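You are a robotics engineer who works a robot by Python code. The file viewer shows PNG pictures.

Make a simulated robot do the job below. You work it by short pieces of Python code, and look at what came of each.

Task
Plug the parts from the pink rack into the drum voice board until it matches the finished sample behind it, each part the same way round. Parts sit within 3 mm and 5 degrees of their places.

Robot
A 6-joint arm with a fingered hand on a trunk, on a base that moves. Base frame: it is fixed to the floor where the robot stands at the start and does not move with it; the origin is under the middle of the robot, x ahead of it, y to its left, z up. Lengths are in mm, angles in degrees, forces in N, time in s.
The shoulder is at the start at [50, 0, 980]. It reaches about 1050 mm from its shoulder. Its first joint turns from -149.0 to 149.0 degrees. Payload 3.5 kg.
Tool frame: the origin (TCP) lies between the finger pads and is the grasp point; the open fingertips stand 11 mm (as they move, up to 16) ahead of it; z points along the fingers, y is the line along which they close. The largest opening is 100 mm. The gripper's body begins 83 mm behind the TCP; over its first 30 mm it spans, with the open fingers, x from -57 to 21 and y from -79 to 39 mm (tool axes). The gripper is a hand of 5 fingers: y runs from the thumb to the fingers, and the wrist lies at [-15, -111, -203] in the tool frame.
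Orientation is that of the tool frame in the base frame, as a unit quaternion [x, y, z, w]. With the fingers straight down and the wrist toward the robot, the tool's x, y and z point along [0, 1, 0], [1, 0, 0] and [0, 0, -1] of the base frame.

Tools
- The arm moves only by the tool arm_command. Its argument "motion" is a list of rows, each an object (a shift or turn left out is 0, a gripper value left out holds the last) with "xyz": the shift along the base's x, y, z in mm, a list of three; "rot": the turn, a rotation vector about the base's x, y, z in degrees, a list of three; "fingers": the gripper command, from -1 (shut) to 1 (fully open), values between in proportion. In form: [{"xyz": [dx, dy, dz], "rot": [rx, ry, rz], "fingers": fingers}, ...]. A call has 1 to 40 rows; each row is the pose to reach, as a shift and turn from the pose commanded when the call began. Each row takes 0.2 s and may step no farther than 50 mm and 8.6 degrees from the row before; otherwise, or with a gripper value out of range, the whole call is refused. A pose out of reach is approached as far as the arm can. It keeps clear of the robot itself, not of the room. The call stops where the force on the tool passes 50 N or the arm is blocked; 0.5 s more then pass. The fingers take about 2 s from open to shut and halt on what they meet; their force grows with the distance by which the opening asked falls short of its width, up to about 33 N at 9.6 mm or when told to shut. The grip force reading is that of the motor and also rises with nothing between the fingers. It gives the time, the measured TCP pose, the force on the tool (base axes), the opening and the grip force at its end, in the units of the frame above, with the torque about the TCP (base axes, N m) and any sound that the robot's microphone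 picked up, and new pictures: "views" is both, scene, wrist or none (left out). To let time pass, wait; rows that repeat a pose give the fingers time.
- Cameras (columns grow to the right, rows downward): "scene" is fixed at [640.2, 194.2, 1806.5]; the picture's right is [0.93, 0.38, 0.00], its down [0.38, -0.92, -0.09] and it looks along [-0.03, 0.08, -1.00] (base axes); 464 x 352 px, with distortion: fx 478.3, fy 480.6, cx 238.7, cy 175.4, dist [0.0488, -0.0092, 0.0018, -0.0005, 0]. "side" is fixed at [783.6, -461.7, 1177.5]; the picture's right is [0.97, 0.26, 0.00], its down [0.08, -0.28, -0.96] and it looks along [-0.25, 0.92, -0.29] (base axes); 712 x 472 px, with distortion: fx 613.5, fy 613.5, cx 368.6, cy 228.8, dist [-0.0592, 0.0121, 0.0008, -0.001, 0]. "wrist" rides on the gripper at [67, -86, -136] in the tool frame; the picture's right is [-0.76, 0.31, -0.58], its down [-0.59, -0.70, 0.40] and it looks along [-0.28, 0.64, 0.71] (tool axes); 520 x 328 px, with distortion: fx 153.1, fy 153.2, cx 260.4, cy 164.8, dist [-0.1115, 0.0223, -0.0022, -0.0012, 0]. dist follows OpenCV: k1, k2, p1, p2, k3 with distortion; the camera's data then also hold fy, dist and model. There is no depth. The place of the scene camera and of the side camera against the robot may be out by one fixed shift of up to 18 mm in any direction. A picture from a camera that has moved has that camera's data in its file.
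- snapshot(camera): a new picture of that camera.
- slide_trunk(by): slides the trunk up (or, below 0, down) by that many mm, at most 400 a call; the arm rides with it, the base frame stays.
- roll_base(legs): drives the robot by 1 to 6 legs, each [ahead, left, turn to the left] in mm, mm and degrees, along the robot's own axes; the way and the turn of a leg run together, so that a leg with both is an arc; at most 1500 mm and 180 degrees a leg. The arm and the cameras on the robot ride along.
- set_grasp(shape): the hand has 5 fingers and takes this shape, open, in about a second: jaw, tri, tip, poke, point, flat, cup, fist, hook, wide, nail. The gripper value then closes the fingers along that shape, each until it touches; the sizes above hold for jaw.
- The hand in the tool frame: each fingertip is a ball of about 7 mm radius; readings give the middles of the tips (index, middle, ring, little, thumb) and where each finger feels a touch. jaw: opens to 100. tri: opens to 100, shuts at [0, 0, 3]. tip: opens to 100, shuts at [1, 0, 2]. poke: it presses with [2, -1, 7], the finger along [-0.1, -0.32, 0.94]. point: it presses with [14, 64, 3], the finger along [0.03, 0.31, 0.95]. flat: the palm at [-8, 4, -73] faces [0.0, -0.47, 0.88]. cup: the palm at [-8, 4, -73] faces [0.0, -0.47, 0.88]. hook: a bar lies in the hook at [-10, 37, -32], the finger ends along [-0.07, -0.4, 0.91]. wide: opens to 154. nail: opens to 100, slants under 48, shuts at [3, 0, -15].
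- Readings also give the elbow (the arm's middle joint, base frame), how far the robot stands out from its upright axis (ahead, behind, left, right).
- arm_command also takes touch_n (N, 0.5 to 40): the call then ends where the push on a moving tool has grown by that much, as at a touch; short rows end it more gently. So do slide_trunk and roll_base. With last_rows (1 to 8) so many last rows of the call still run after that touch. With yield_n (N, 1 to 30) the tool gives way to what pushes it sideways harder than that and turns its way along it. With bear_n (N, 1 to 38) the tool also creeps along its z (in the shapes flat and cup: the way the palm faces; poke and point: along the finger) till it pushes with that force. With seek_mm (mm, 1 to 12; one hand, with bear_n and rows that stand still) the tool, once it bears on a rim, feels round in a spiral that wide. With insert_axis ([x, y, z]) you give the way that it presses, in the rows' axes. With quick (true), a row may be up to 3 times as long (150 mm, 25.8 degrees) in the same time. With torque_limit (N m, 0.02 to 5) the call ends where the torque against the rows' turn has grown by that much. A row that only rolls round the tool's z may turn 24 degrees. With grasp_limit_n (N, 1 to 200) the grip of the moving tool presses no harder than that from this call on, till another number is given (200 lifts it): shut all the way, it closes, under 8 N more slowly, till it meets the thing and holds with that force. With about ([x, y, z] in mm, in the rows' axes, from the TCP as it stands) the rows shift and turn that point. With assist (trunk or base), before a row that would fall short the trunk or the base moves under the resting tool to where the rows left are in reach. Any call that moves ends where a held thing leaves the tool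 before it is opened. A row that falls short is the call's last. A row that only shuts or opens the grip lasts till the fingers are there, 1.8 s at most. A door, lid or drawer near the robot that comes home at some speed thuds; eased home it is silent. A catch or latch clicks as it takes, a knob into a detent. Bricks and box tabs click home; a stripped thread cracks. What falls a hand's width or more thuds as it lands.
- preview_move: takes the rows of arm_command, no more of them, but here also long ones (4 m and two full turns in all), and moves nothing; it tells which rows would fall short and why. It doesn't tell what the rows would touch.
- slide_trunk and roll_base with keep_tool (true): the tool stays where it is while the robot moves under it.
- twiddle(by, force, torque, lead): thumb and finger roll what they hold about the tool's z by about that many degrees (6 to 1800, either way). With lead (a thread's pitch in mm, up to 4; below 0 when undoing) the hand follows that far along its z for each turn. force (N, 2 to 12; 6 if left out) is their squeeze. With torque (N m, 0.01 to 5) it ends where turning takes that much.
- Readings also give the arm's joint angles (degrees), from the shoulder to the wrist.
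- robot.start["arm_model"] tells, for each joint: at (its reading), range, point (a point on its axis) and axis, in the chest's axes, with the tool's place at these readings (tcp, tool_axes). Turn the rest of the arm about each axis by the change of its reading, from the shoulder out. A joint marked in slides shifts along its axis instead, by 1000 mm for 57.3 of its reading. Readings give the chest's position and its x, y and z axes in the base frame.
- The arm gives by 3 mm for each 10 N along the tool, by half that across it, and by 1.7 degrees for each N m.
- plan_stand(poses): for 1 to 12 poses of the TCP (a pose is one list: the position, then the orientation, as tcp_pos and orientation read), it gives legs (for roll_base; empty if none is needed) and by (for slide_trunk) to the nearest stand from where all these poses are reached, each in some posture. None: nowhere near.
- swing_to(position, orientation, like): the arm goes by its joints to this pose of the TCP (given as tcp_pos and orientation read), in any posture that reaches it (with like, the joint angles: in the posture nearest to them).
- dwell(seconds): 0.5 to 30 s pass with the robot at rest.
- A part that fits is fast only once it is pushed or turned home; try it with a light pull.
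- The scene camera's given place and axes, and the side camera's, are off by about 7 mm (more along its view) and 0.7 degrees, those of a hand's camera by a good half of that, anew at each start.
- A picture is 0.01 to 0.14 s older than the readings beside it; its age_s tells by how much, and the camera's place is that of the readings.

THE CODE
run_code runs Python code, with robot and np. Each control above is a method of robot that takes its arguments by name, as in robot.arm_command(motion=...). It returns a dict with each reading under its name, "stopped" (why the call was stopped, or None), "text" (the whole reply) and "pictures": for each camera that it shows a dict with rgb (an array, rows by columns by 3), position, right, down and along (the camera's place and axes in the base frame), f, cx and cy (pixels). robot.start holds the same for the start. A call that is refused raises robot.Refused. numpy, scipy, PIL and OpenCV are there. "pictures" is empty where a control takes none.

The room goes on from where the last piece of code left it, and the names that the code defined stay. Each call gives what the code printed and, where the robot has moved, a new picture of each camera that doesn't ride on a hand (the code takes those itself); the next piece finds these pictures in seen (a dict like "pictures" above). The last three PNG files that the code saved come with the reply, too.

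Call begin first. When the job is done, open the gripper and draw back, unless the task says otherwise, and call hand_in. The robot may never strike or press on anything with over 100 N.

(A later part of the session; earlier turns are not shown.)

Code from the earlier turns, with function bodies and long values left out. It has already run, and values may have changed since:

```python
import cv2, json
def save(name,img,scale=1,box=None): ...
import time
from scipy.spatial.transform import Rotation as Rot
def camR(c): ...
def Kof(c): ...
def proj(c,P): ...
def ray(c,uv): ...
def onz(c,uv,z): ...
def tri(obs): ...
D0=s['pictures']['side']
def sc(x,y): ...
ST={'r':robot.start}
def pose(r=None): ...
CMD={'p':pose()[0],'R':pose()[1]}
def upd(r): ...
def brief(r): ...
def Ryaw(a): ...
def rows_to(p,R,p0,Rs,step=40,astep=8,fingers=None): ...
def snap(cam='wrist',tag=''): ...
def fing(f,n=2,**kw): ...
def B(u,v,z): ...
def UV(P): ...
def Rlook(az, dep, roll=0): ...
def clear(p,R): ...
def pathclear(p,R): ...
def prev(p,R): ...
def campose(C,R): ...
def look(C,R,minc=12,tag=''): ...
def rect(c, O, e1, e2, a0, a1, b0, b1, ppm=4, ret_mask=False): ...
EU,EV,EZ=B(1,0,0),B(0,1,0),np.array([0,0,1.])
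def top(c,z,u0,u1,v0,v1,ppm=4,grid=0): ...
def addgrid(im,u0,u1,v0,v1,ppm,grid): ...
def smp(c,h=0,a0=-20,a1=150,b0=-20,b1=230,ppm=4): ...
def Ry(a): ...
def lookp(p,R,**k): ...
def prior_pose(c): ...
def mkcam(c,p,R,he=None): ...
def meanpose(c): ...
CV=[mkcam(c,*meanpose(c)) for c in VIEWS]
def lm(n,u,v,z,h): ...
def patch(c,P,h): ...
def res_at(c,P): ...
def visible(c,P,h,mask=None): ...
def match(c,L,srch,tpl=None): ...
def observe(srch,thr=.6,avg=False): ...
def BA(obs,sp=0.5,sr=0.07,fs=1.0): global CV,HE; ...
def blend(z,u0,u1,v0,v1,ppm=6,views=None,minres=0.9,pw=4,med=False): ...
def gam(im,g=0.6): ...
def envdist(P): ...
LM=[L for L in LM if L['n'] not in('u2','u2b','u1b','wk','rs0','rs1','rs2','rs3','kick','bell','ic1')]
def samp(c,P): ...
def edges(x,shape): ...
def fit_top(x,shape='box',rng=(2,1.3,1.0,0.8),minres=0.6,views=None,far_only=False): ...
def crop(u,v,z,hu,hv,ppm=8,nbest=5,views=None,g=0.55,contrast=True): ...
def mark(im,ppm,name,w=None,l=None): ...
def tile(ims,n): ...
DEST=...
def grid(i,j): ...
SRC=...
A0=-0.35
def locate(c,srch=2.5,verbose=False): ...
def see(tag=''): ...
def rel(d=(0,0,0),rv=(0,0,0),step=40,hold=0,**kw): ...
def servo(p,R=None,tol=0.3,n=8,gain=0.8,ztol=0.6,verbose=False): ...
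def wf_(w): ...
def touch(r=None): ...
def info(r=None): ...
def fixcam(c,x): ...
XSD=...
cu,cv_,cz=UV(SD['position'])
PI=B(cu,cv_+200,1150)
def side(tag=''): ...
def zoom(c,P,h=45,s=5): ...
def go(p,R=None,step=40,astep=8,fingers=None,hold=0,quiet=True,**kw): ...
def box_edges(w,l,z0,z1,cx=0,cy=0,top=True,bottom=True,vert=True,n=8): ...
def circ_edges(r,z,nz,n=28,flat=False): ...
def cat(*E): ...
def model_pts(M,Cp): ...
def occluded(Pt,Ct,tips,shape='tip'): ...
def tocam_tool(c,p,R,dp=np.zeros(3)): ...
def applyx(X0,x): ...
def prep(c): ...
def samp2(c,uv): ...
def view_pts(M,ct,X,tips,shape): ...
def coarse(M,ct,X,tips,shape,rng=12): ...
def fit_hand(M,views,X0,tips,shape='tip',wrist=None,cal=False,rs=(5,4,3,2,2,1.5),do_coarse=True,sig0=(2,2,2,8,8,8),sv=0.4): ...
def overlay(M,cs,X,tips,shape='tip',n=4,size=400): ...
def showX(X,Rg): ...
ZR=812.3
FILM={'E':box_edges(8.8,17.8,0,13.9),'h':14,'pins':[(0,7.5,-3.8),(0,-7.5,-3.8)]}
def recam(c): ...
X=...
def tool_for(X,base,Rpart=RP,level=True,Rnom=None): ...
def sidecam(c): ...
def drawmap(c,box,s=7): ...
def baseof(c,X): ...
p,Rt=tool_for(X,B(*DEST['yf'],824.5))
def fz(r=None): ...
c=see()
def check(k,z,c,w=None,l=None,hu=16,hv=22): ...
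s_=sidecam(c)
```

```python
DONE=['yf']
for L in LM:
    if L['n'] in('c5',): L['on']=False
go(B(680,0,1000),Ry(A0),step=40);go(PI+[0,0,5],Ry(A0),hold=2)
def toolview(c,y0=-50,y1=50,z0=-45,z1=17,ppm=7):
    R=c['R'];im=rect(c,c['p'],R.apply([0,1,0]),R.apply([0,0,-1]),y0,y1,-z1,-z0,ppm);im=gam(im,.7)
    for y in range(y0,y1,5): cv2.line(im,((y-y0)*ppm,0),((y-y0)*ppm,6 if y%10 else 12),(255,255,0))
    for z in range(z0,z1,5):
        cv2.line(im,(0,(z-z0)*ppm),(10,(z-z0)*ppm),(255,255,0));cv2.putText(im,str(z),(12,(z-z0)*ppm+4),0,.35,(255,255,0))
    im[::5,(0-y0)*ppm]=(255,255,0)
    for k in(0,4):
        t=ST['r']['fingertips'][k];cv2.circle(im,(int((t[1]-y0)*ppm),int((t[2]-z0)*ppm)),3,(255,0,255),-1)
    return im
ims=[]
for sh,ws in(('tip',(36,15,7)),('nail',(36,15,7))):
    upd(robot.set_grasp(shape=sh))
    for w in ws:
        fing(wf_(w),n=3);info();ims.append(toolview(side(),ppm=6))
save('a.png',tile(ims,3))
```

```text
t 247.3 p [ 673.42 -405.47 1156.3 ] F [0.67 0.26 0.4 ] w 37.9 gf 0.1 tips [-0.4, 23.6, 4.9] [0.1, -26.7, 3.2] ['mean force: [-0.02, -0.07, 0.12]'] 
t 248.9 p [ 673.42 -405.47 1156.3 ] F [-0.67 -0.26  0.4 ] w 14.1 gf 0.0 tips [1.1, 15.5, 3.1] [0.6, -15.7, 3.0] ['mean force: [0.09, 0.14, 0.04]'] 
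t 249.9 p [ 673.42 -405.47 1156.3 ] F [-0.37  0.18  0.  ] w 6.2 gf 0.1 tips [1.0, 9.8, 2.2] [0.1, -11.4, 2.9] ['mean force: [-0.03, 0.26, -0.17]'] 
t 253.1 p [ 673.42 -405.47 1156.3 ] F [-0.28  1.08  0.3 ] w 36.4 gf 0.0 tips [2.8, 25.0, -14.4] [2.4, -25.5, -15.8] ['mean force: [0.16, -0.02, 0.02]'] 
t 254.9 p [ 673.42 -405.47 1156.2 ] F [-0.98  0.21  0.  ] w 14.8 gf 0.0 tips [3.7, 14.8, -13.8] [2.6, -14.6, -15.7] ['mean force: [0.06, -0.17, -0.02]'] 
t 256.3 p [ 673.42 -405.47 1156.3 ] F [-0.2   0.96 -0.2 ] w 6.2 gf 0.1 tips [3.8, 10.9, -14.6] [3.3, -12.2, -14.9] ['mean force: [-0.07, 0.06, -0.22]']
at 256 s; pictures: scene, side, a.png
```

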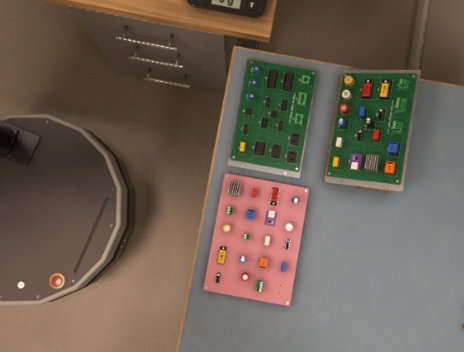

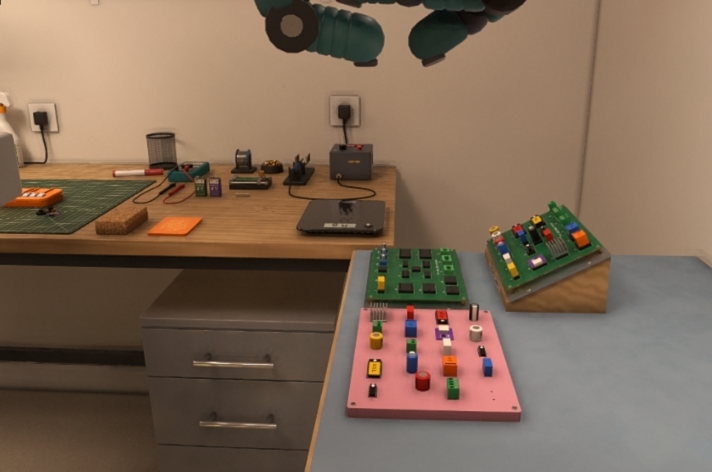

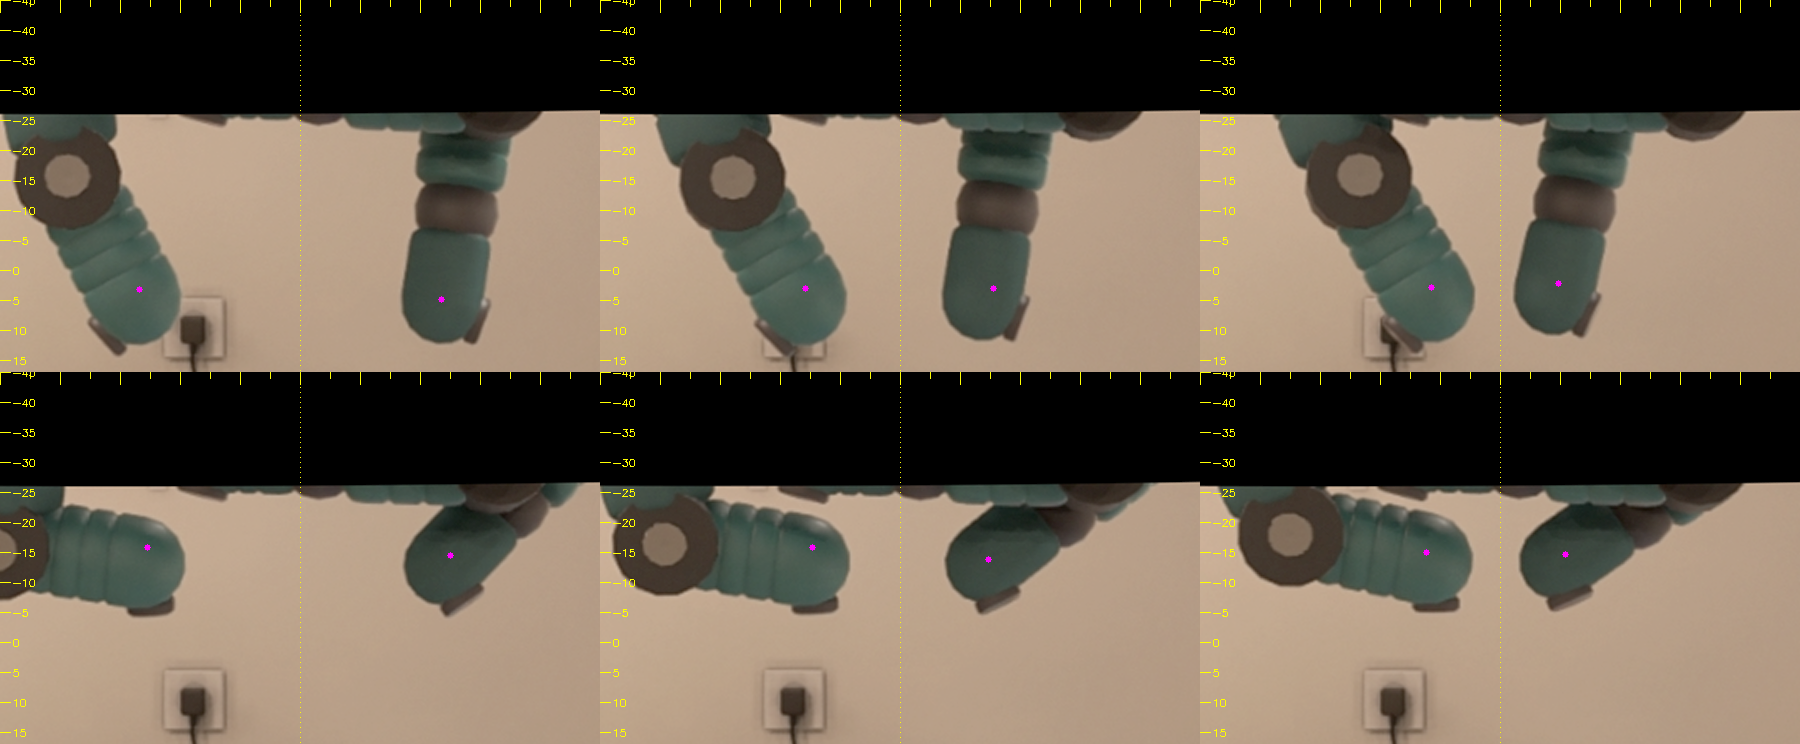

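```python
def sync(c=None):
    if c is None: CMD['p'],CMD['R']=pose()
    else: CMD['p'],CMD['R']=c['p'].copy(),c['R']
def Rt_(yaw,tilt): return Ry(A0+yaw)*Rot.from_rotvec([-tilt,0,0],degrees=True)
print(UV(Rt_(0,4).apply([0,1,0])),UV(Rt_(90,4).apply([0,1,0])))
def wz(c,h=30,s=7,P=None): return gam(zoom(c,c['p']+[0,0,-8] if P is None else P,h,s),.7)
upd(robot.set_grasp(shape='tip'));fing(wf_(24),n=3)
Rg=Rt_(0,4) if UV(Rt_(0,4).apply([0,1,0]))[2]<0 else Rt_(0,-4)
def tcp_for(P,R,off): return np.array(P)-R.apply(off)
p=tcp_for(B(*SRC['bell'],ZR),Rg,[0.8,0.5,11.5]);print(UV(p))
go(B(660,-60,950),Rg);go(p+[0,0,35],Rg,step=25,hold=1);sync(see())
go(p+[0,0,8],Rg,step=10,hold=1)
c=servo(p+[0,0,6],Rg,tol=.5,ztol=1,gain=.6);print(UV(c['p']-p),c['nobs'])
r=rel([0,0,-10],step=.7,touch_n=2);c=see();print(UV(c['p']));info()
for i in range(3):
    r=rel([0,0,-.7],hold=3);c=see();print(UV(c['p']));info()
    if fz()[2]>3: break
save('a.png',np.hstack([wz(c),wz(sidecam(c),30,7)]))
```

```text
[ 1.   -0.01  0.07] [0.01 1.   0.07]
[655.7   -3.6  823.81]
[0.34 0.21 5.41] 17
[655.5   -3.81 825.  ]
t 272.0 p [654.97  -3.9  825.2 ] F [0.03 0.61 0.5 ] w 26.1 gf 0.2 tips [-0.5, 19.3, 4.6] [-0.7, -20.3, 2.8] ['touch: [[2.2, 24.1, 10.4], -, -, -, -]'] stopped in row 10: the force on the tool changed by as much as was asked; the commanded pose now lies on the row's line, as far along as the tool got
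[655.51  -3.81 825.01]
t 272.9 p [654.97  -3.9  825.2 ] F [0.3  0.45 1.1 ] w 26.1 gf 0.0 tips [-0.5, 19.3, 4.6] [-0.7, -20.3, 2.8] ['mean force: [-0.11, 0.31, 0.61]', 'touch: [[3.1, 24.5, 11.5], -, -, -, -]'] 
[655.38  -3.28 823.58]
t 274.2 p [655.31  -3.26 823.4 ] F [-0.2  -0.47  0.4 ] w 26.5 gf 0.0 tips [0.6, 13.3, 3.0] [-0.7, -20.3, 2.8] ['mean force: [0.95, -0.05, 3.1]', 'touch: [[4.5, 17.1, 10.4], -, -, -, -]']
at 274 s; pictures: scene, side, a.png
```

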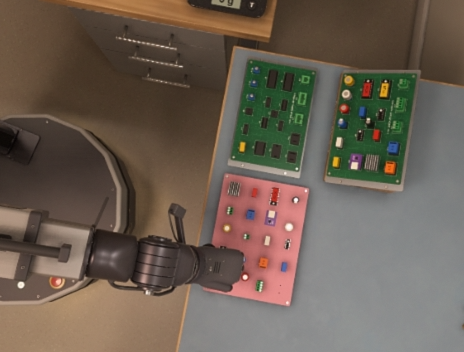

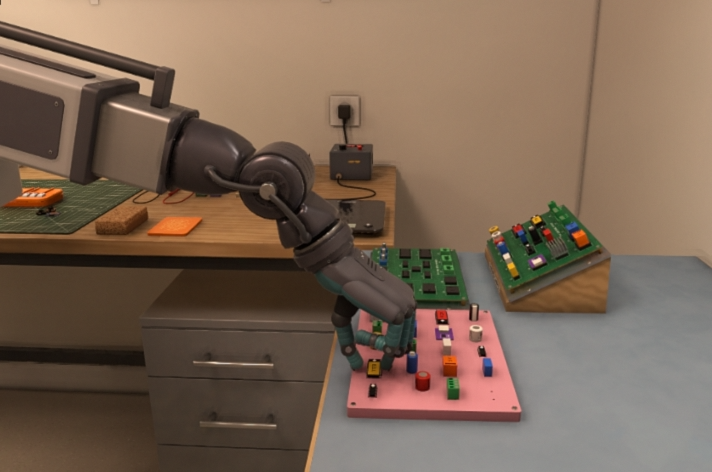

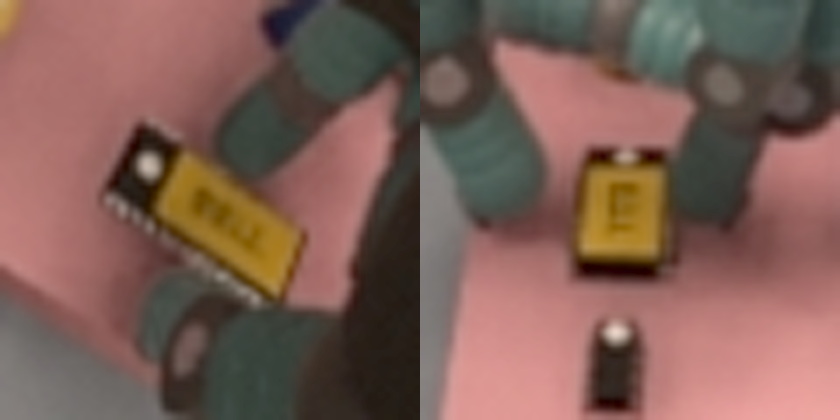

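```python
r=fing(-1,n=3,grasp_limit_n=6);info();c=see();print(UV(c['p']));ims=[wz(c,24,8),wz(sidecam(c),24,8)]
for i in range(3):
    r=rel([0,0,1.2],hold=3);c=see();print(UV(c['p']));info()
ims+=[wz(c,24,8),wz(sidecam(c),24,8)]
r=upd(robot.dwell(seconds=8));info();c=see()
ims+=[wz(c,24,8),wz(sidecam(c),24,8)]
save('a.png',tile(ims[0::2]+ims[1::2],3))
```

```text
t 276.6 p [654.42  -4.09 823.5 ] F [-1.58  0.75  3.2 ] w 10.8 gf 4.9 tips [0.7, 13.3, 3.7] [-0.3, -6.1, 0.5] ['mean force: [-1.11, -0.41, 3.12]', 'touch: [[0.7, 9.7, 7.2], -, -, -, [-2.1, -5.9, 9.2]]'] 
[654.56  -3.35 824.77]
[653.52  -3.31 826.26]
t 277.5 p [653.08  -3.18 825.8 ] F [-4.74  0.31  7.7 ] w 0.0 gf 6.2 tips [2.1, 9.1, 2.0] [1.1, -5.0, 2.7] ['mean force: [-4.21, -0.77, 7.05]', 'touch: [-, -, -, -, [-1.6, -4.5, 9.7]]'] 
[653.91  -3.76 826.46]
t 278.4 p [653.48  -3.68 826.1 ] F [-4.65  1.21  4.  ] w 0.0 gf 6.2 tips [2.2, 8.1, 2.2] [1.1, -5.0, 2.7] ['mean force: [-4.61, 0.0, 4.19]', 'touch: [-, -, -, -, [-1.5, -3.9, 10.3]]'] 
STOPPED stopped in row 3: the held thing left the tool; the commanded pose is now the measured one
[653.71  -4.04 827.42]
t 279.4 p [653.32  -4.87 827.1 ] F [-3.06  0.05 -0.2 ] w 0.0 gf 6.1 tips [2.2, 8.1, 2.2] [1.2, -3.8, 3.1] ['mean force: [-3.84, 0.21, 2.25]', 'touch: [-, -, -, -, [-1.8, -3.7, 8.9]]'] stopped in row 3: the held thing left the tool; the commanded pose is now the measured one
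t 287.4 p [653.32  -4.87 827.  ] F [-3.03  0.66  1.7 ] w 0.0 gf 6.3 tips [2.2, 8.1, 2.2] [1.2, -3.8, 3.1] ['mean force: [-2.98, -0.33, 0.82]', 'touch: [-, -, -, -, [-2.2, -3.7, 8.9]]']
at 287 s; pictures: scene, side, a.png
```

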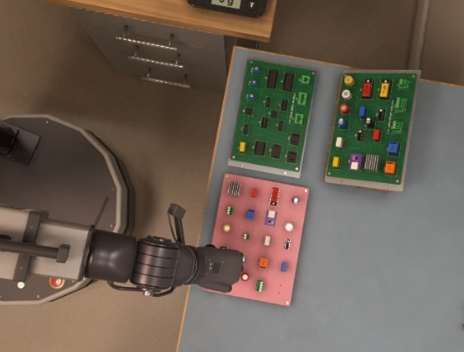

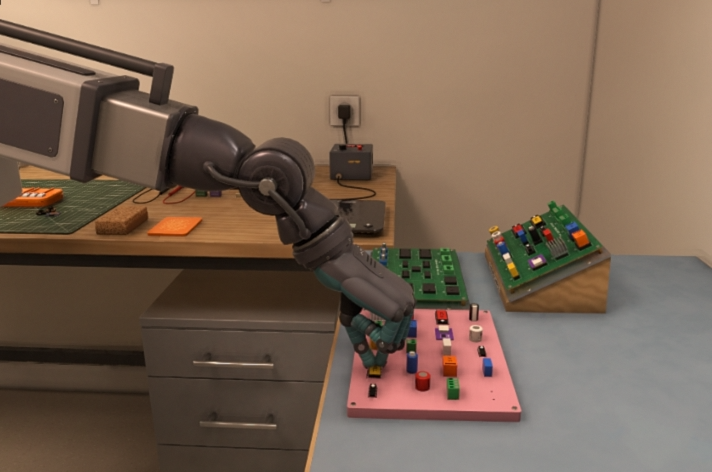

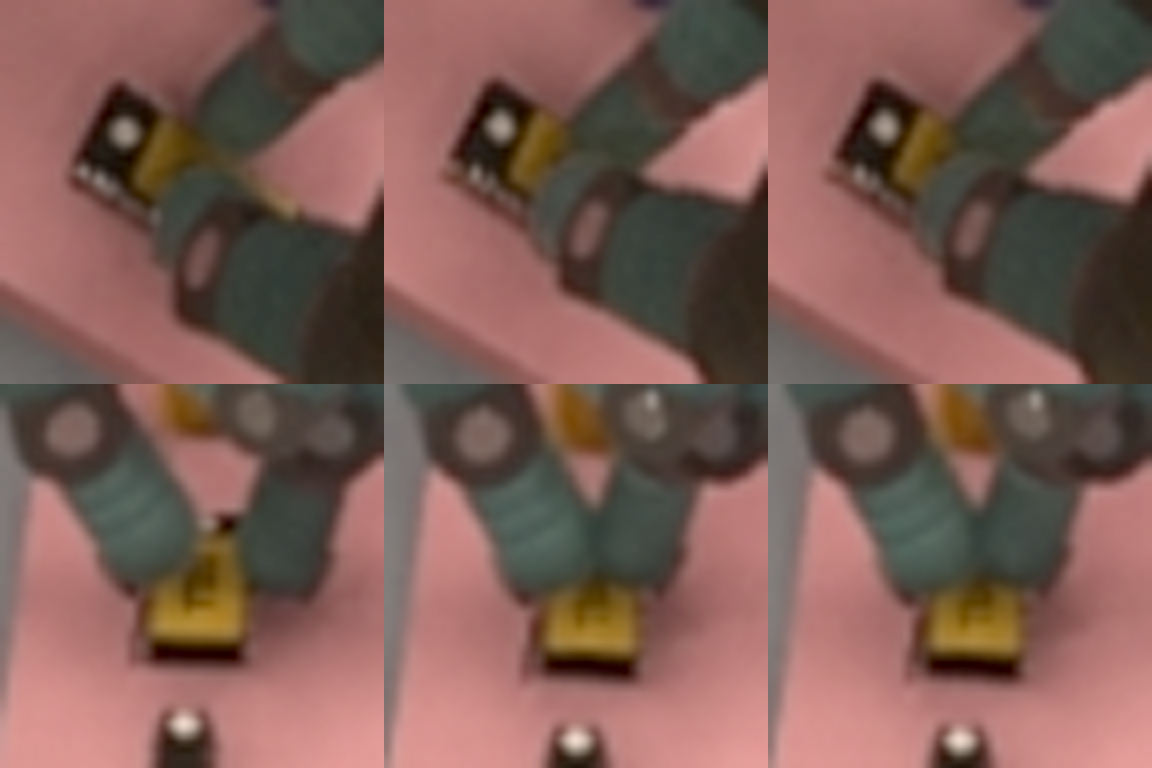

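```python
r=rel([0,0,8],step=2,hold=1);info()
r=rel([0,0,20],step=5,hold=1);fing(wf_(24),n=3)
go(B(680,-70,860),Ry(A0),hold=2);c=see()
def chk(k,z,c,w=None,l=None,hu=16,hv=22,D=None):
    D=SRC if D is None else D
    return mark(gam(rect(c,B(*D[k],z),EU,EV,-hu,hu,-hv,hv,8),.7),8,k,w,l)
s_=sidecam(c)
save('a.png',np.hstack([chk('bell',816.7,c,14,36),cv2.resize(wz(s_,24,8,B(*SRC['bell'],815)),(352,352))]))
# a closer look at the chips' profile from the earlier low views
def persp(c,P,half=25,size=500):
    d=P-c['position'];d/=np.linalg.norm(d);e1=np.cross(d,EZ);e1/=np.linalg.norm(e1);e2=np.cross(e1,d)
    return gam(rect(c,P,e1,e2,-half,half,-half,half,size/2/half),.7)
save('b.png',tile([persp(CV[55],B(*SRC['bell'],815)),persp(CV[55],B(*SRC['ic_a'],815),15),persp(CV[51],B(*SRC['ic_b'],815),15),persp(CV[48],B(*SRC['dac'],815)),persp(CV[19],B(*SRC['dac'],815)),persp(D0 if 0 else fixcam(D0,XSD),B(*SRC['dac'],815))],3))
```

```text
t 288.6 p [654.61  -5.56 834.1 ] F [ 0.31  0.03 -0.1 ] w 10.9 gf 6.5 tips [2.3, 9.5, 2.1] [0.5, -2.0, 2.4] []
at 293 s; pictures: scene, side, a.png, b.png
```

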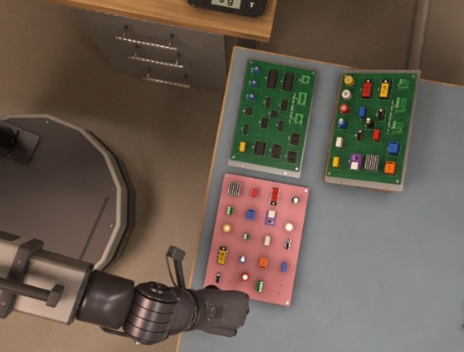

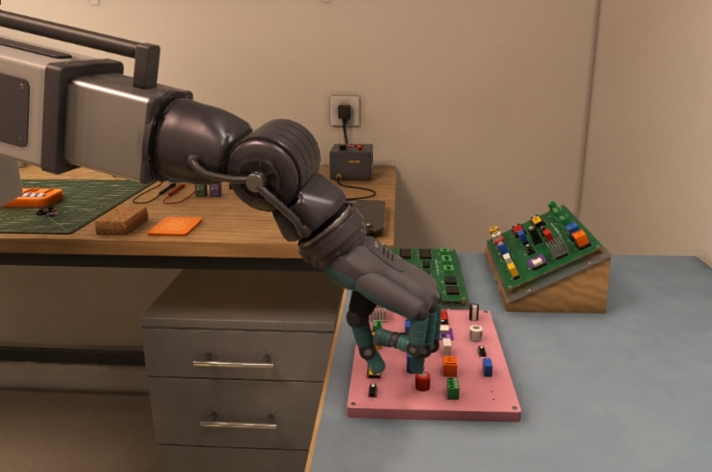

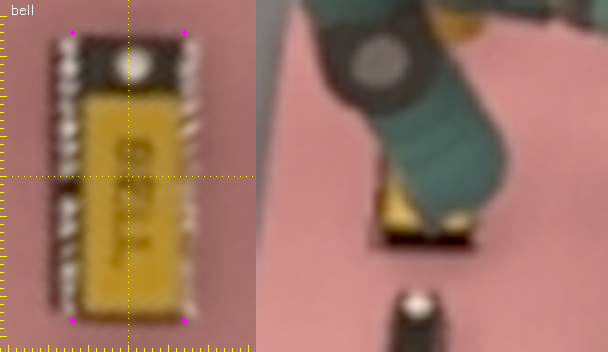

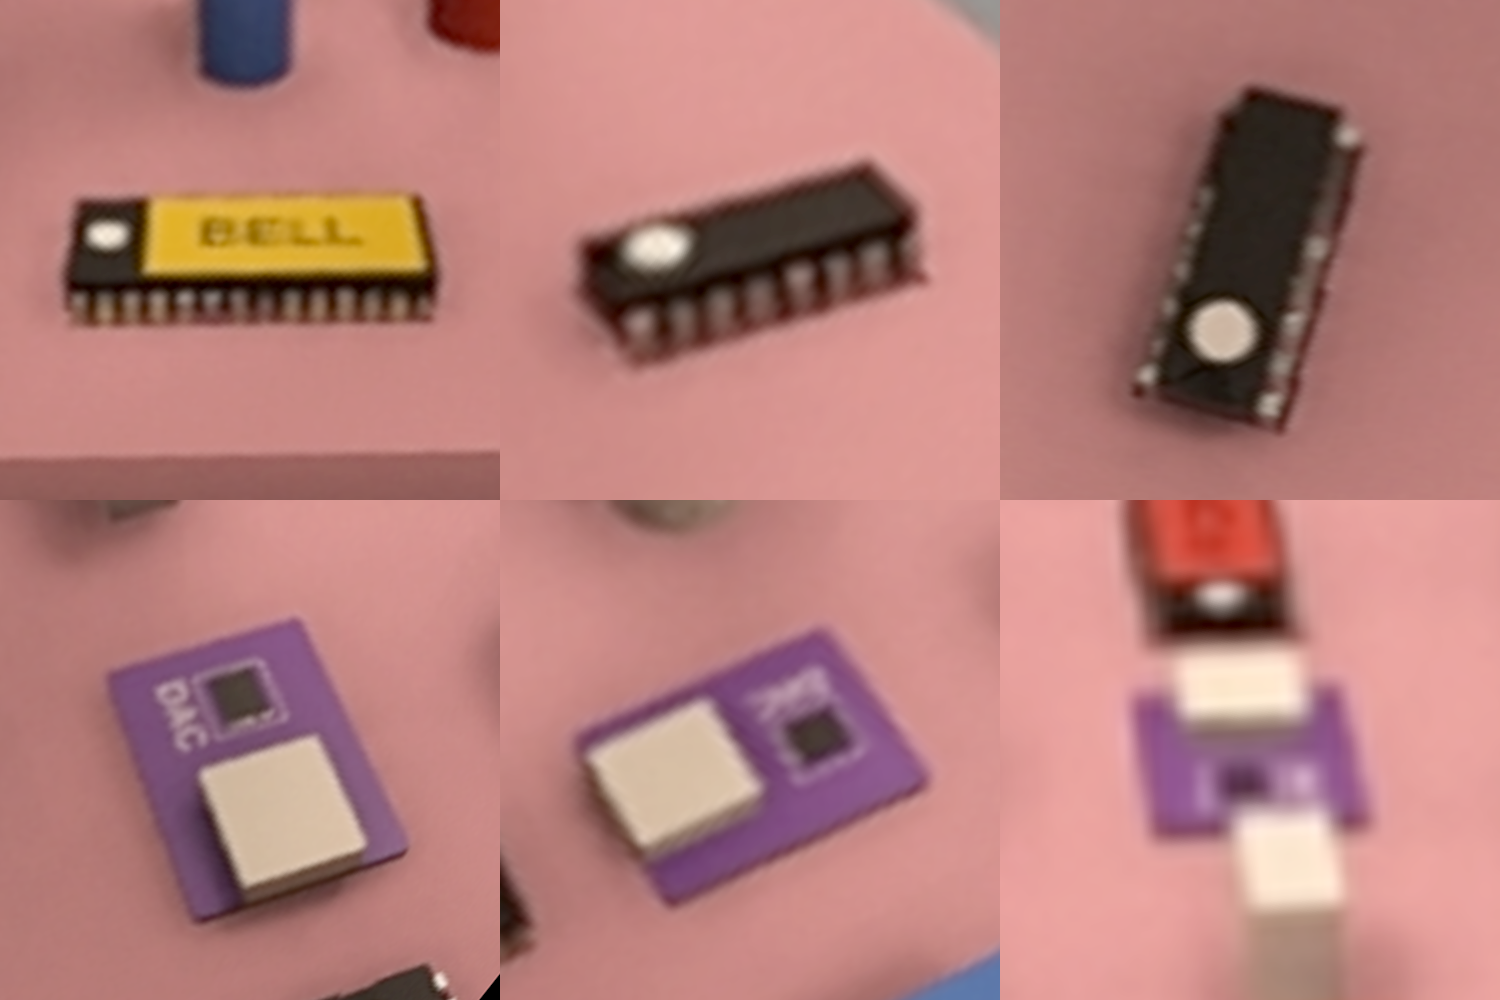

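```python
def Rt_(yaw,tilt): return Ry(A0+yaw)*Rot.from_rotvec([tilt,0,0],degrees=True)
assert UV(Rt_(0,4).apply([0,1,0]))[2]<0
Rg=Rt_(0,0.5);fing(wf_(21),n=3)
p=tcp_for(B(*SRC['bell'],ZR),Rg,[0.8,0.0,12]);print(UV(p))
go(p+[0,0,30],Rg,step=25,hold=1);sync(see())
go(p+[0,0,7],Rg,step=10,hold=1)
c=servo(p+[0,0,6],Rg,tol=.6,ztol=1,gain=.6);print(UV(c['p']-p),c['nobs'])
r=rel([0,0,-10],step=.7,touch_n=2);c=see();print(UV(c['p']));info()
for i in range(3):
    r=rel([0,0,-.7],hold=3);c=see();print(UV(c['p']));info()
    if fz()[2]>2.5: break
ims=[wz(c,24,8),wz(sidecam(c),24,8)]
r=fing(-1,n=3,grasp_limit_n=4,bear_n=4);info();c=see();print(UV(c['p']));ims+=[wz(c,24,8),wz(sidecam(c),24,8)]
save('a.png',tile(ims[0::2]+ims[1::2],2))
```

```text
[655.5  -3.6 824.3]
[ 0.06 -0.16  6.46] 13
[655.18  -3.54 824.24]
t 299.3 p [654.62  -4.54 823.8 ] F [-0.55  1.24 -0.2 ] w 21.1 gf 0.1 tips [-0.5, 18.7, 3.5] [-0.4, -18.1, 3.3] [] stopped in row 12: the force on the tool changed by as much as was asked; the commanded pose now lies on the row's line, as far along as the tool got
[655.64  -3.59 824.27]
t 300.1 p [654.86  -3.47 823.7 ] F [-0.98 -1.22  3.1 ] w 21.1 gf 0.1 tips [-0.5, 18.7, 3.5] [-0.4, -18.1, 3.3] ['mean force: [-0.42, -0.59, 2.79]', 'touch: [-, -, -, -, [4.7, -20.8, 12.3]]'] 
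t 301.6 p [654.27  -4.77 823.1 ] F [-2.26 -0.53  3.  ] w 13.1 gf 4.2 tips [1.0, 14.2, 2.7] [0.3, -10.6, 1.5] ['mean force: [-1.81, -0.37, 2.46]', 'touch: [[0.9, 9.0, 6.5], -, -, -, [0.7, -8.9, 9.4]]'] 
[654.87  -3.52 824.26]
at 302 s; pictures: scene, side, a.png
```

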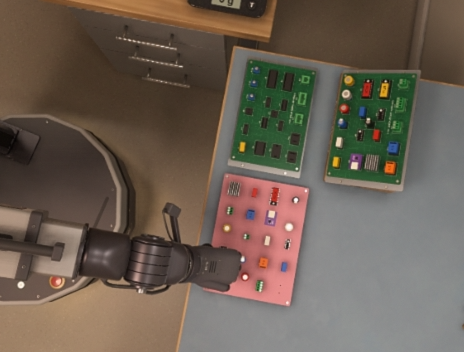

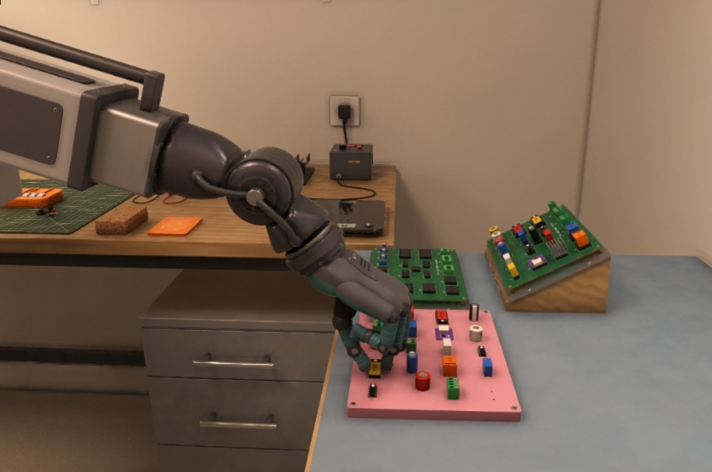

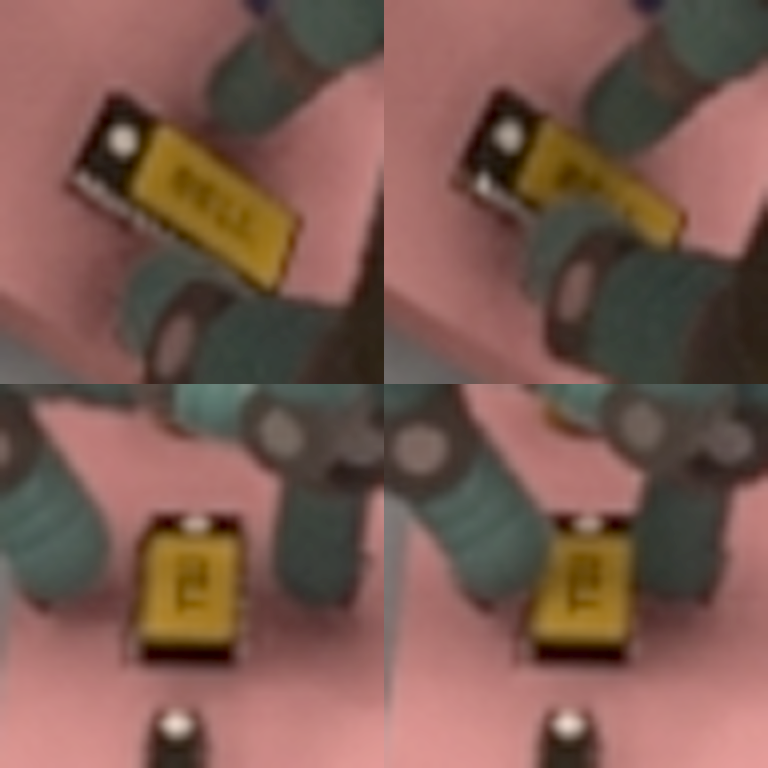

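```python
sync(c);ims=[]
for i in range(3):
    r=rel([0,0,1.2],hold=3);c=see();print(UV(c['p']));info();ims+=[wz(c,24,8),wz(sidecam(c),24,8)]
    if r['stopped'] or r['gripper_width']<5: break
save('a.png',tile(ims[0::2]+ims[1::2],len(ims)//2))
```

```text
[654.17  -3.35 825.83]
t 302.8 p [654.05  -4.83 825.5 ] F [-4.58 -0.34  4.2 ] w 5.2 gf 3.6 tips [1.9, 7.7, 2.5] [0.0, -8.0, 2.7] ['mean force: [-3.83, -0.48, 3.2]', 'touch: [-, -, -, -, [0.0, -6.0, 9.4]]'] 
STOPPED stopped in row 2: the held thing left the tool; the commanded pose is now the measured one
[654.15  -3.64 826.93]
t 303.6 p [653.23  -4.34 827.4 ] F [-2.55  0.04  0.8 ] w 5.3 gf 4.4 tips [1.9, 7.7, 2.5] [-0.4, -5.9, 2.0] ['touch: [-, -, -, -, [-2.8, -4.8, 10.3]]'] stopped in row 2: the held thing left the tool; the commanded pose is now the measured one
at 304 s; pictures: scene, side, a.png
```

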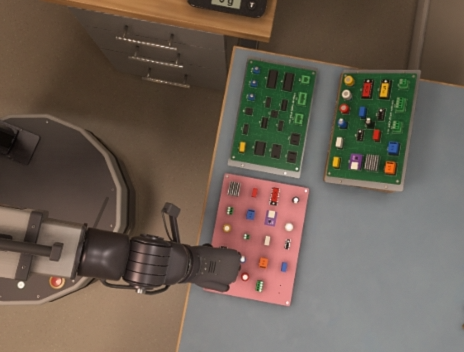

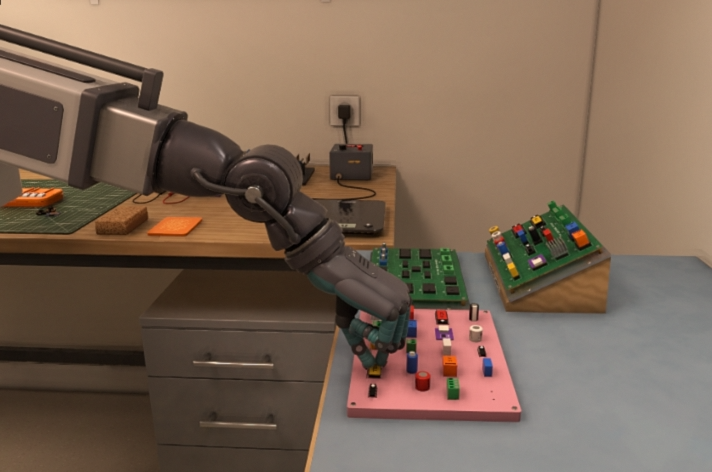

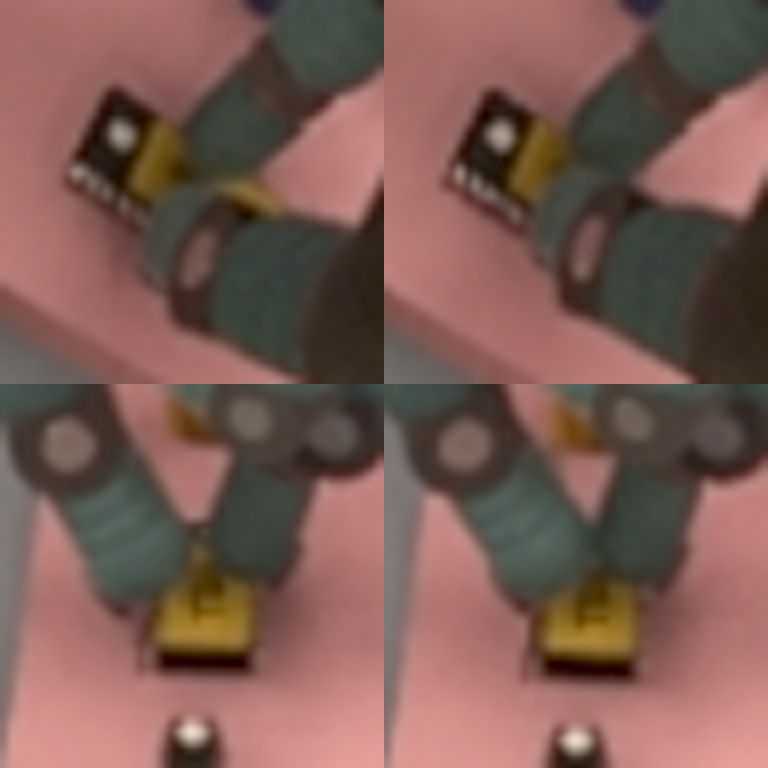

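```python
r=rel([0,0,8],step=2,hold=1);r=rel([0,0,30],step=6,hold=1);fing(wf_(24),n=3)
go(B(680,-100,1000),Ry(A0));PI2=B(cu,cv_+280,1115);go(PI2,Ry(A0),hold=2)
def toolview2(c,ax,y0=-70,y1=70,z0=-75,z1=17,ppm=5.5,dep=0):
    R=c['R'];e=np.array([0,1.,0]) if ax=='y' else np.array([1.,0,0]);o=np.array([1.,0,0]) if ax=='y' else np.array([0,1.,0])
    im=gam(rect(c,c['p']+R.apply(o*dep),R.apply(e),R.apply([0,0,-1]),y0,y1,-z1,-z0,ppm),.65)
    for y in range(y0,y1,10):
        x=int((y-y0)*ppm);im[::4,x]=(255,255,0);cv2.putText(im,str(y),(x+2,12),0,.38,(255,255,0))
    for z in range(-70,z1,10):
        y=int((z-z0)*ppm);im[y,::4]=(255,255,0);cv2.putText(im,str(z),(2,y-2),0,.38,(255,255,0))
    return im
ims=[];GV={}
for sh in('tip','nail'):
    upd(robot.set_grasp(shape=sh));fing(wf_(17),n=3)
    go(PI2,Ry(A0),hold=2);c=side();GV[sh,0]=c;ims.append(toolview2(c,'y'));print(ST['r']['fingertips'])
    go(PI2,Ry(A0-90),hold=2);c=side();GV[sh,1]=c;ims.append(toolview2(c,'x',dep=20))
save('a.png',tile(ims,2))
```

```text
[[1.0, 15.4, 3.4], [-8.9, -12.2, -33.2], [-24.0, -14.9, -41.2], [-32.7, -16.6, -48.7], [-0.3, -16.2, 2.8]]
[[3.2, 16.2, -15.0], [-9.0, -11.9, -31.6], [-23.5, -17.0, -41.2], [-33.5, -14.0, -48.3], [2.3, -15.6, -14.4]]
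at 330 s; pictures: scene, side, a.png
```

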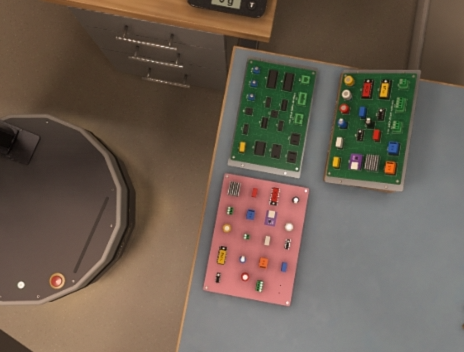

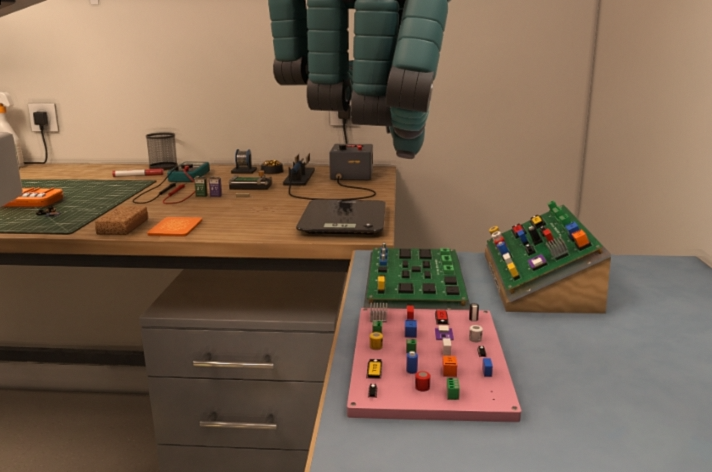

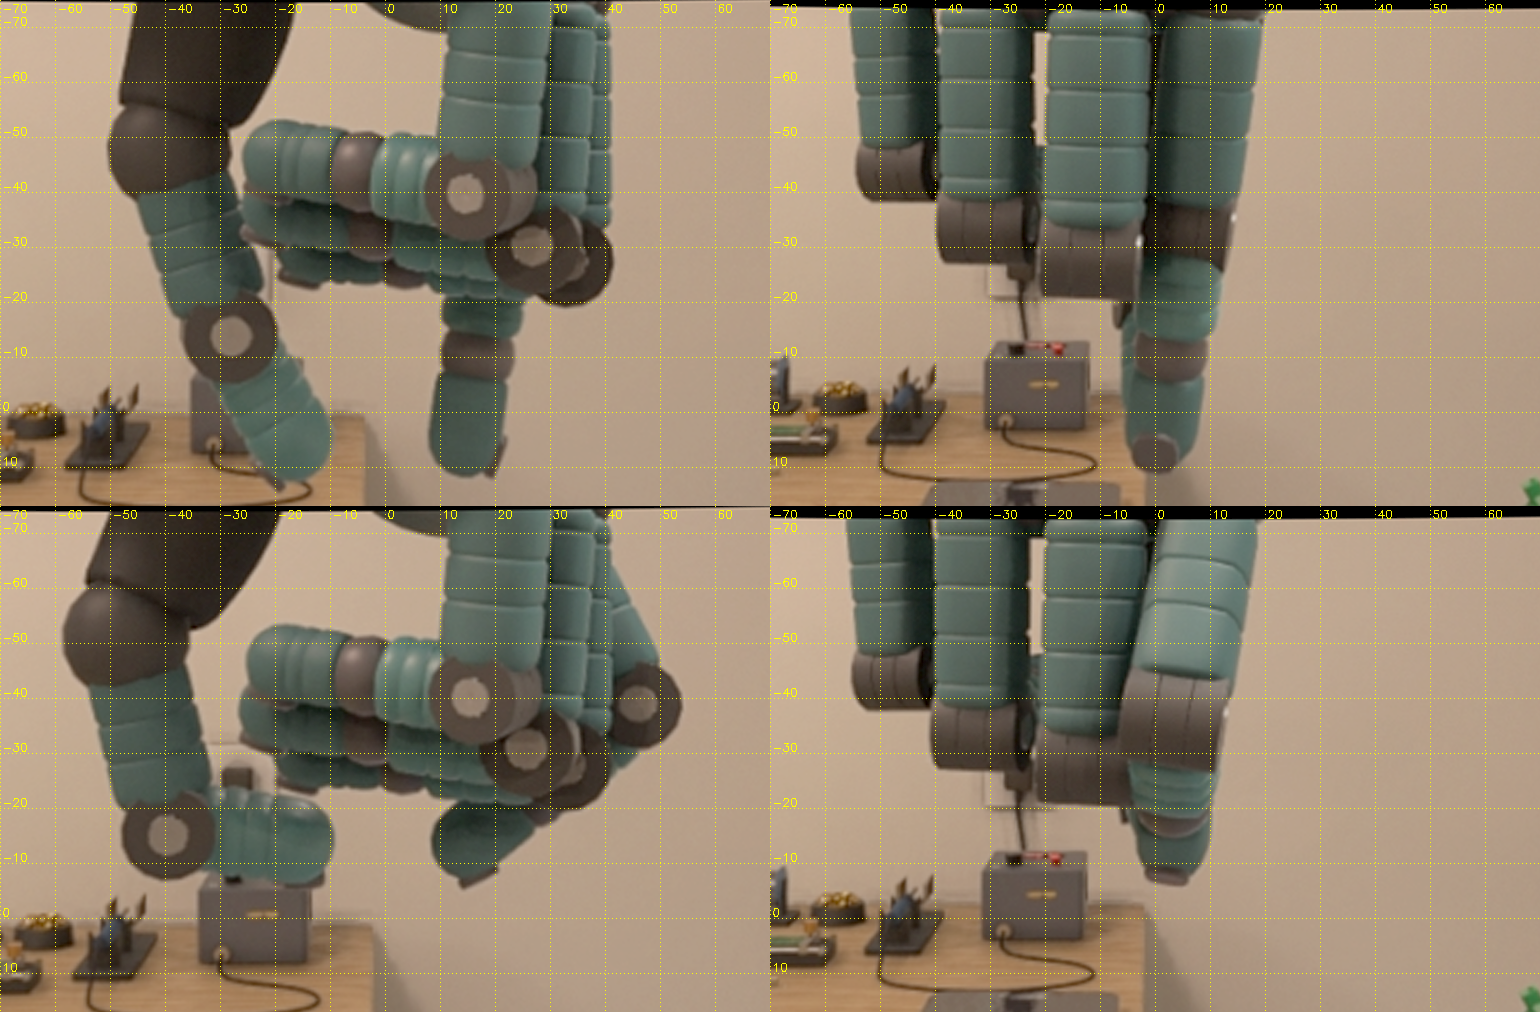

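```python
DIM={'hs':(22,27,17),'rf':(9,18,14),'wf':(9,18,14),'bf':(9,18,14),'yf':(9,18,14),'kick':(16,36,4.4),'bell':(16,36,4.4),'kc':(12.5,12.5,21.3),'bc':(12.5,12.5,21.3),'t3':(12,15.3,14.4),'t2':(12,10.2,14.4),'t4':(12,20.3,14.4),
'brel':(15,19.7,15),'orel':(15,19.7,15),'dac':(22,30,5.5),'wk':(16,16,16),'yk':(16,16,16),'rk':(16,16,16),'ic_a':(8.4,19.5,4.4),'ic_b':(8.4,19.5,4.4)}
ROUND={'kc','bc','wk','yk','rk'};LOW={'kick','bell','dac','ic_a','ic_b'};FLIP={'kick','dac','orel','t4','kc'}
SEAT={k:818.5 for k in DIM};SEAT.update({k:821.5 for k in('t2','t3','t4')});SEAT.update({k:821 for k in('rk','wk','yk')})
def chain(pts):
    out=[]
    for (a,ra),(b,rb) in zip(pts[:-1],pts[1:]):
        for t in np.linspace(0,1,8): out.append(np.r_[np.array(a)*(1-t)+np.array(b)*t,ra*(1-t)+rb*t])
    return out
def hand(shape,w):
    h=w/2;S=chain([((-11,32,-28),9),((-9,-12,-31),7.5)])+chain([((-30,26,-33),9),((-24,-16,-39),7.5)])+chain([((-47,15,-44),8),((-33,-16,-48),7)])
    if shape=='tip': S+=chain([((0,-h-8,4.5),7.6),((1,-h-20,-15),9.5),((3,-h-31,-47),11)])+chain([((.5,h+6.5,4),7),((2,h+8,-11),7),((5,h+10,-32),9)])
    else: S+=chain([((2.5,-h-8,-14),7.8),((2.5,-h-31,-16),9.5),((3,-h-39,-49),11)])+chain([((3,h+6.5,-13.5),7),((3,h+19,-23),7),((3,h+38,-38),9)])
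    return np.array(S)
def obst(k,where):
    u,v=(SRC if where=='rack' else DEST)[k];z=ZR if where=='rack' else SEAT[k];w,l,h=DIM[k]
    return (u,v,z+h,w,l,k in ROUND,k)
FIX=[(DEST[k][0],DEST[k][1],830.5,6,6,True,'shaft') for k in('rk','wk','yk')]+[(DEST[k][0],DEST[k][1],821,13,13,False,'pot') for k in('rk','wk','yk')]+[(DEST[k][0],DEST[k][1],821.5,15,DIM[k][1]+5,False,'J') for k in('t2','t3','t4')]
def clr(shape,w,uvz,yaw,obs_,tilt=0):
    S=hand(shape,w);P=UV(Rt_(yaw,tilt).apply(S[:,:3]))+uvz;best=(99,'')
    for u,v,zt,ww,ll,rd,nm in obs_:
        if rd: dh=np.maximum(np.hypot(P[:,0]-u,P[:,1]-v)-ww/2,0)
        else: dh=np.hypot(np.maximum(abs(P[:,0]-u)-ww/2,0),np.maximum(abs(P[:,1]-v)-ll/2,0))
        d=(np.hypot(dh,np.maximum(P[:,2]-zt,0))-S[:,3]).min()
        if d<best[0]: best=(round(float(d),1),nm)
    return best
from functools import lru_cache
def opts(k):
    if k in('rk','wk','yk'): return [(a,b) for a in(0,90,-90,45,-45) for b in(0,90,45,-45)]
    if k=='bc': return [(a,a) for a in(0,45,-45,90,-90)]
    if k in FLIP: return [(-90,90),(90,-90)] if k!='t4' else [(-90,90)]
    return [(0,0),(90,90)]+([(-90,-90)] if DEST[k][1]<330 and DEST[k][0]<740 else [])
def gz(k): return -6 if k in LOW else max(13.2,DIM[k][2]-1.5)
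@lru_cache(None)
def pairclr(k,yaw,where,other):
    shape='nail' if k in LOW else 'tip';w=DIM[k][0] if(yaw==0 or k in ROUND) else DIM[k][1]
    u,v=(SRC if where=='rack' else DEST)[k];z=(ZR if where=='rack' else SEAT[k])+gz(k)
    o=[obst(other,where)] if other else ([f for f in FIX if np.hypot(f[0]-u,f[1]-v)>3] if where=='board' else [])
    return clr(shape,w+(8 if where=='rack' else 6),np.array([u,v,z]),yaw,o)
def best_opt(k,done):
    res=[]
    for a,b in opts(k):
        c1=min([pairclr(k,a,'rack',o) for o in DIM if o!=k and o not in done]+[(99,'')]);c2=min([pairclr(k,b,'board',o) for o in list(done)+[None]])
        res.append((min(min(c1[0],c2[0]),3.0)-0.3*(a!=0 or b!=0),a,b,c1,c2))
    return max(res)
import random
def evalorder(order):
    done=set(DONE);sc_=[]
    for k in order: sc_.append(best_opt(k,done));done.add(k)
    return sum(-(max(0,3-s[0]))**2 for s in sc_),sc_
rem=[k for k in DIM if k not in DONE];random.seed(1);t=time.time();gbest=None
for trial in range(4):
    o=rem[:];random.shuffle(o);s0,_=evalorder(o);T=5
    for it in range(2500):
        o2=o[:];k=o2.pop(random.randrange(len(o2)));o2.insert(random.randrange(len(o2)+1),k);s1,_=evalorder(o2)
        if s1>s0 or random.random()<np.exp((s1-s0)/T): o,s0=o2,s1
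        T*=.998
    print(s0,time.time()-t)
    if gbest is None or s0>gbest[0]: gbest=(s0,o)
for k,s_ in zip(gbest[1],evalorder(gbest[1])[1]): print(k,s_[1:])
```

```text
-48.150000000000006 3.2693939208984375
-48.790000000000006 4.760928630828857
-48.790000000000006 6.341778516769409
-48.06000000000001 7.74810528755188
hs (0, 0, (8.7, 'rf'), (25.8, 'yf'))
yk (0, 0, (11.3, 't2'), (20.0, 'pot'))
wf (0, 0, (4.7, 't2'), (25.3, 'yf'))
dac (90, -90, (-3.6, 'kick'), (6.1, 'yf'))
kick (90, -90, (4.9, 'kc'), (5.7, 'yk'))
ic_a (0, 0, (5.2, 'rk'), (3.7, 'wf'))
bc (0, 0, (10.8, 'orel'), (14.4, 'ic_a'))
orel (-90, 90, (6.9, 't4'), (14.9, 'hs'))
wk (0, 0, (22.8, 'ic_b'), (6.5, 'kick'))
bell (90, 90, (10.7, 't2'), (16.2, 'J'))
ic_b (0, 0, (9.8, 'bf'), (5.0, 'J'))
kc (90, -90, (68.6, 'brel'), (9.2, 'ic_b'))
t4 (-90, 90, (17.1, 'rk'), (6.9, 'J'))
t3 (0, 0, (10.4, 'brel'), (9.3, 'kc'))
rf (0, 0, (25.7, 'brel'), (6.5, 'ic_a'))
bf (0, 0, (40.1, 'rk'), (4.6, 'shaft'))
brel (0, 0, (28.1, 't2'), (5.5, 'rf'))
rk (0, 0, (64.6, 't2'), (6.4, 'bf'))
t2 (0, 0, (99, ''), (4.2, 'bell'))
at 330 s; pictures: none, as the robot has not moved
```

```python
k='ic_a';Rg=Rt_(0,0);fing(wf_(17),n=3)
p=tcp_for(B(*SRC[k],ZR),Rg,[2.8,0.0,-6]);print(UV(p))
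go(B(660,-80,950),Rg);go(p+[0,0,40],Rg,step=25,hold=1);sync(see())
go(p+[0,0,9],Rg,step=10,hold=1)
c=servo(p+[0,0,7],Rg,tol=.6,ztol=1,gain=.6);print(UV(c['p']-p),c['nobs'])
r=rel([0,0,-11],step=.7,touch_n=2);c=see();print(UV(c['p']));info()
for i in range(4):
    r=rel([0,0,-.7],hold=3);c=see();print(UV(c['p']));info()
    if fz()[2]>2.5: break
def two(c,dz=6,h=24): return [wz(c,h,8,c['p']+[0,0,dz]),wz(sidecam(c),h,8,c['p']+[0,0,dz])]
ims=two(c)
r=fing(-1,n=3,grasp_limit_n=5,bear_n=3);info();c=see();print(UV(c['p']));ims+=two(c)
save('a.png',tile(ims[0::2]+ims[1::2],2))
```

```text
[655.12 -50.6  806.3 ]
[0.14 0.15 7.17] 9
[654.72 -50.99 806.72]
t 341.7 p [654.84 -51.34 806.5 ] F [-0.96 -0.2   1.1 ] w 17.0 gf 0.0 tips [3.8, 15.9, -15.3] [2.3, -15.6, -14.4] ['touch: [[6.5, 15.1, -5.9], -, -, -, -]'] stopped in row 15: the force on the tool changed by as much as was asked; the commanded pose now lies on the row's line, as far along as the tool got
[654.7  -50.94 806.88]
t 342.6 p [654.84 -51.34 806.7 ] F [-0.59  1.05  2.2 ] w 16.8 gf 0.0 tips [3.1, 16.6, -14.6] [2.3, -15.6, -14.4] ['mean force: [-0.41, 0.37, 2.0]', 'touch: [[5.1, 15.8, -6.1], -, -, -, -]'] 
[655.25 -50.96 806.81]
t 343.8 p [655.35 -51.35 806.6 ] F [-0.56  0.73  4.3 ] w 16.1 gf 0.0 tips [3.7, 15.4, -14.0] [2.3, -15.6, -14.4] ['mean force: [-0.43, 0.11, 4.37]', 'touch: [[6.1, 14.5, -6.0], -, -, -, -]'] 
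t 345.3 p [653.96 -52.07 804.5 ] F [ 0.06 -0.22  2.5 ] w 2.7 gf 5.8 tips [5.1, 6.3, -16.7] [3.2, -10.8, -15.5] ['mean force: [-0.02, 0.19, 1.43]', 'touch: [[4.8, 3.6, -12.3], -, -, -, [0.5, -4.3, -10.2]]'] 
[655.09 -51.26 804.89]
at 345 s; pictures: scene, side, a.png
```

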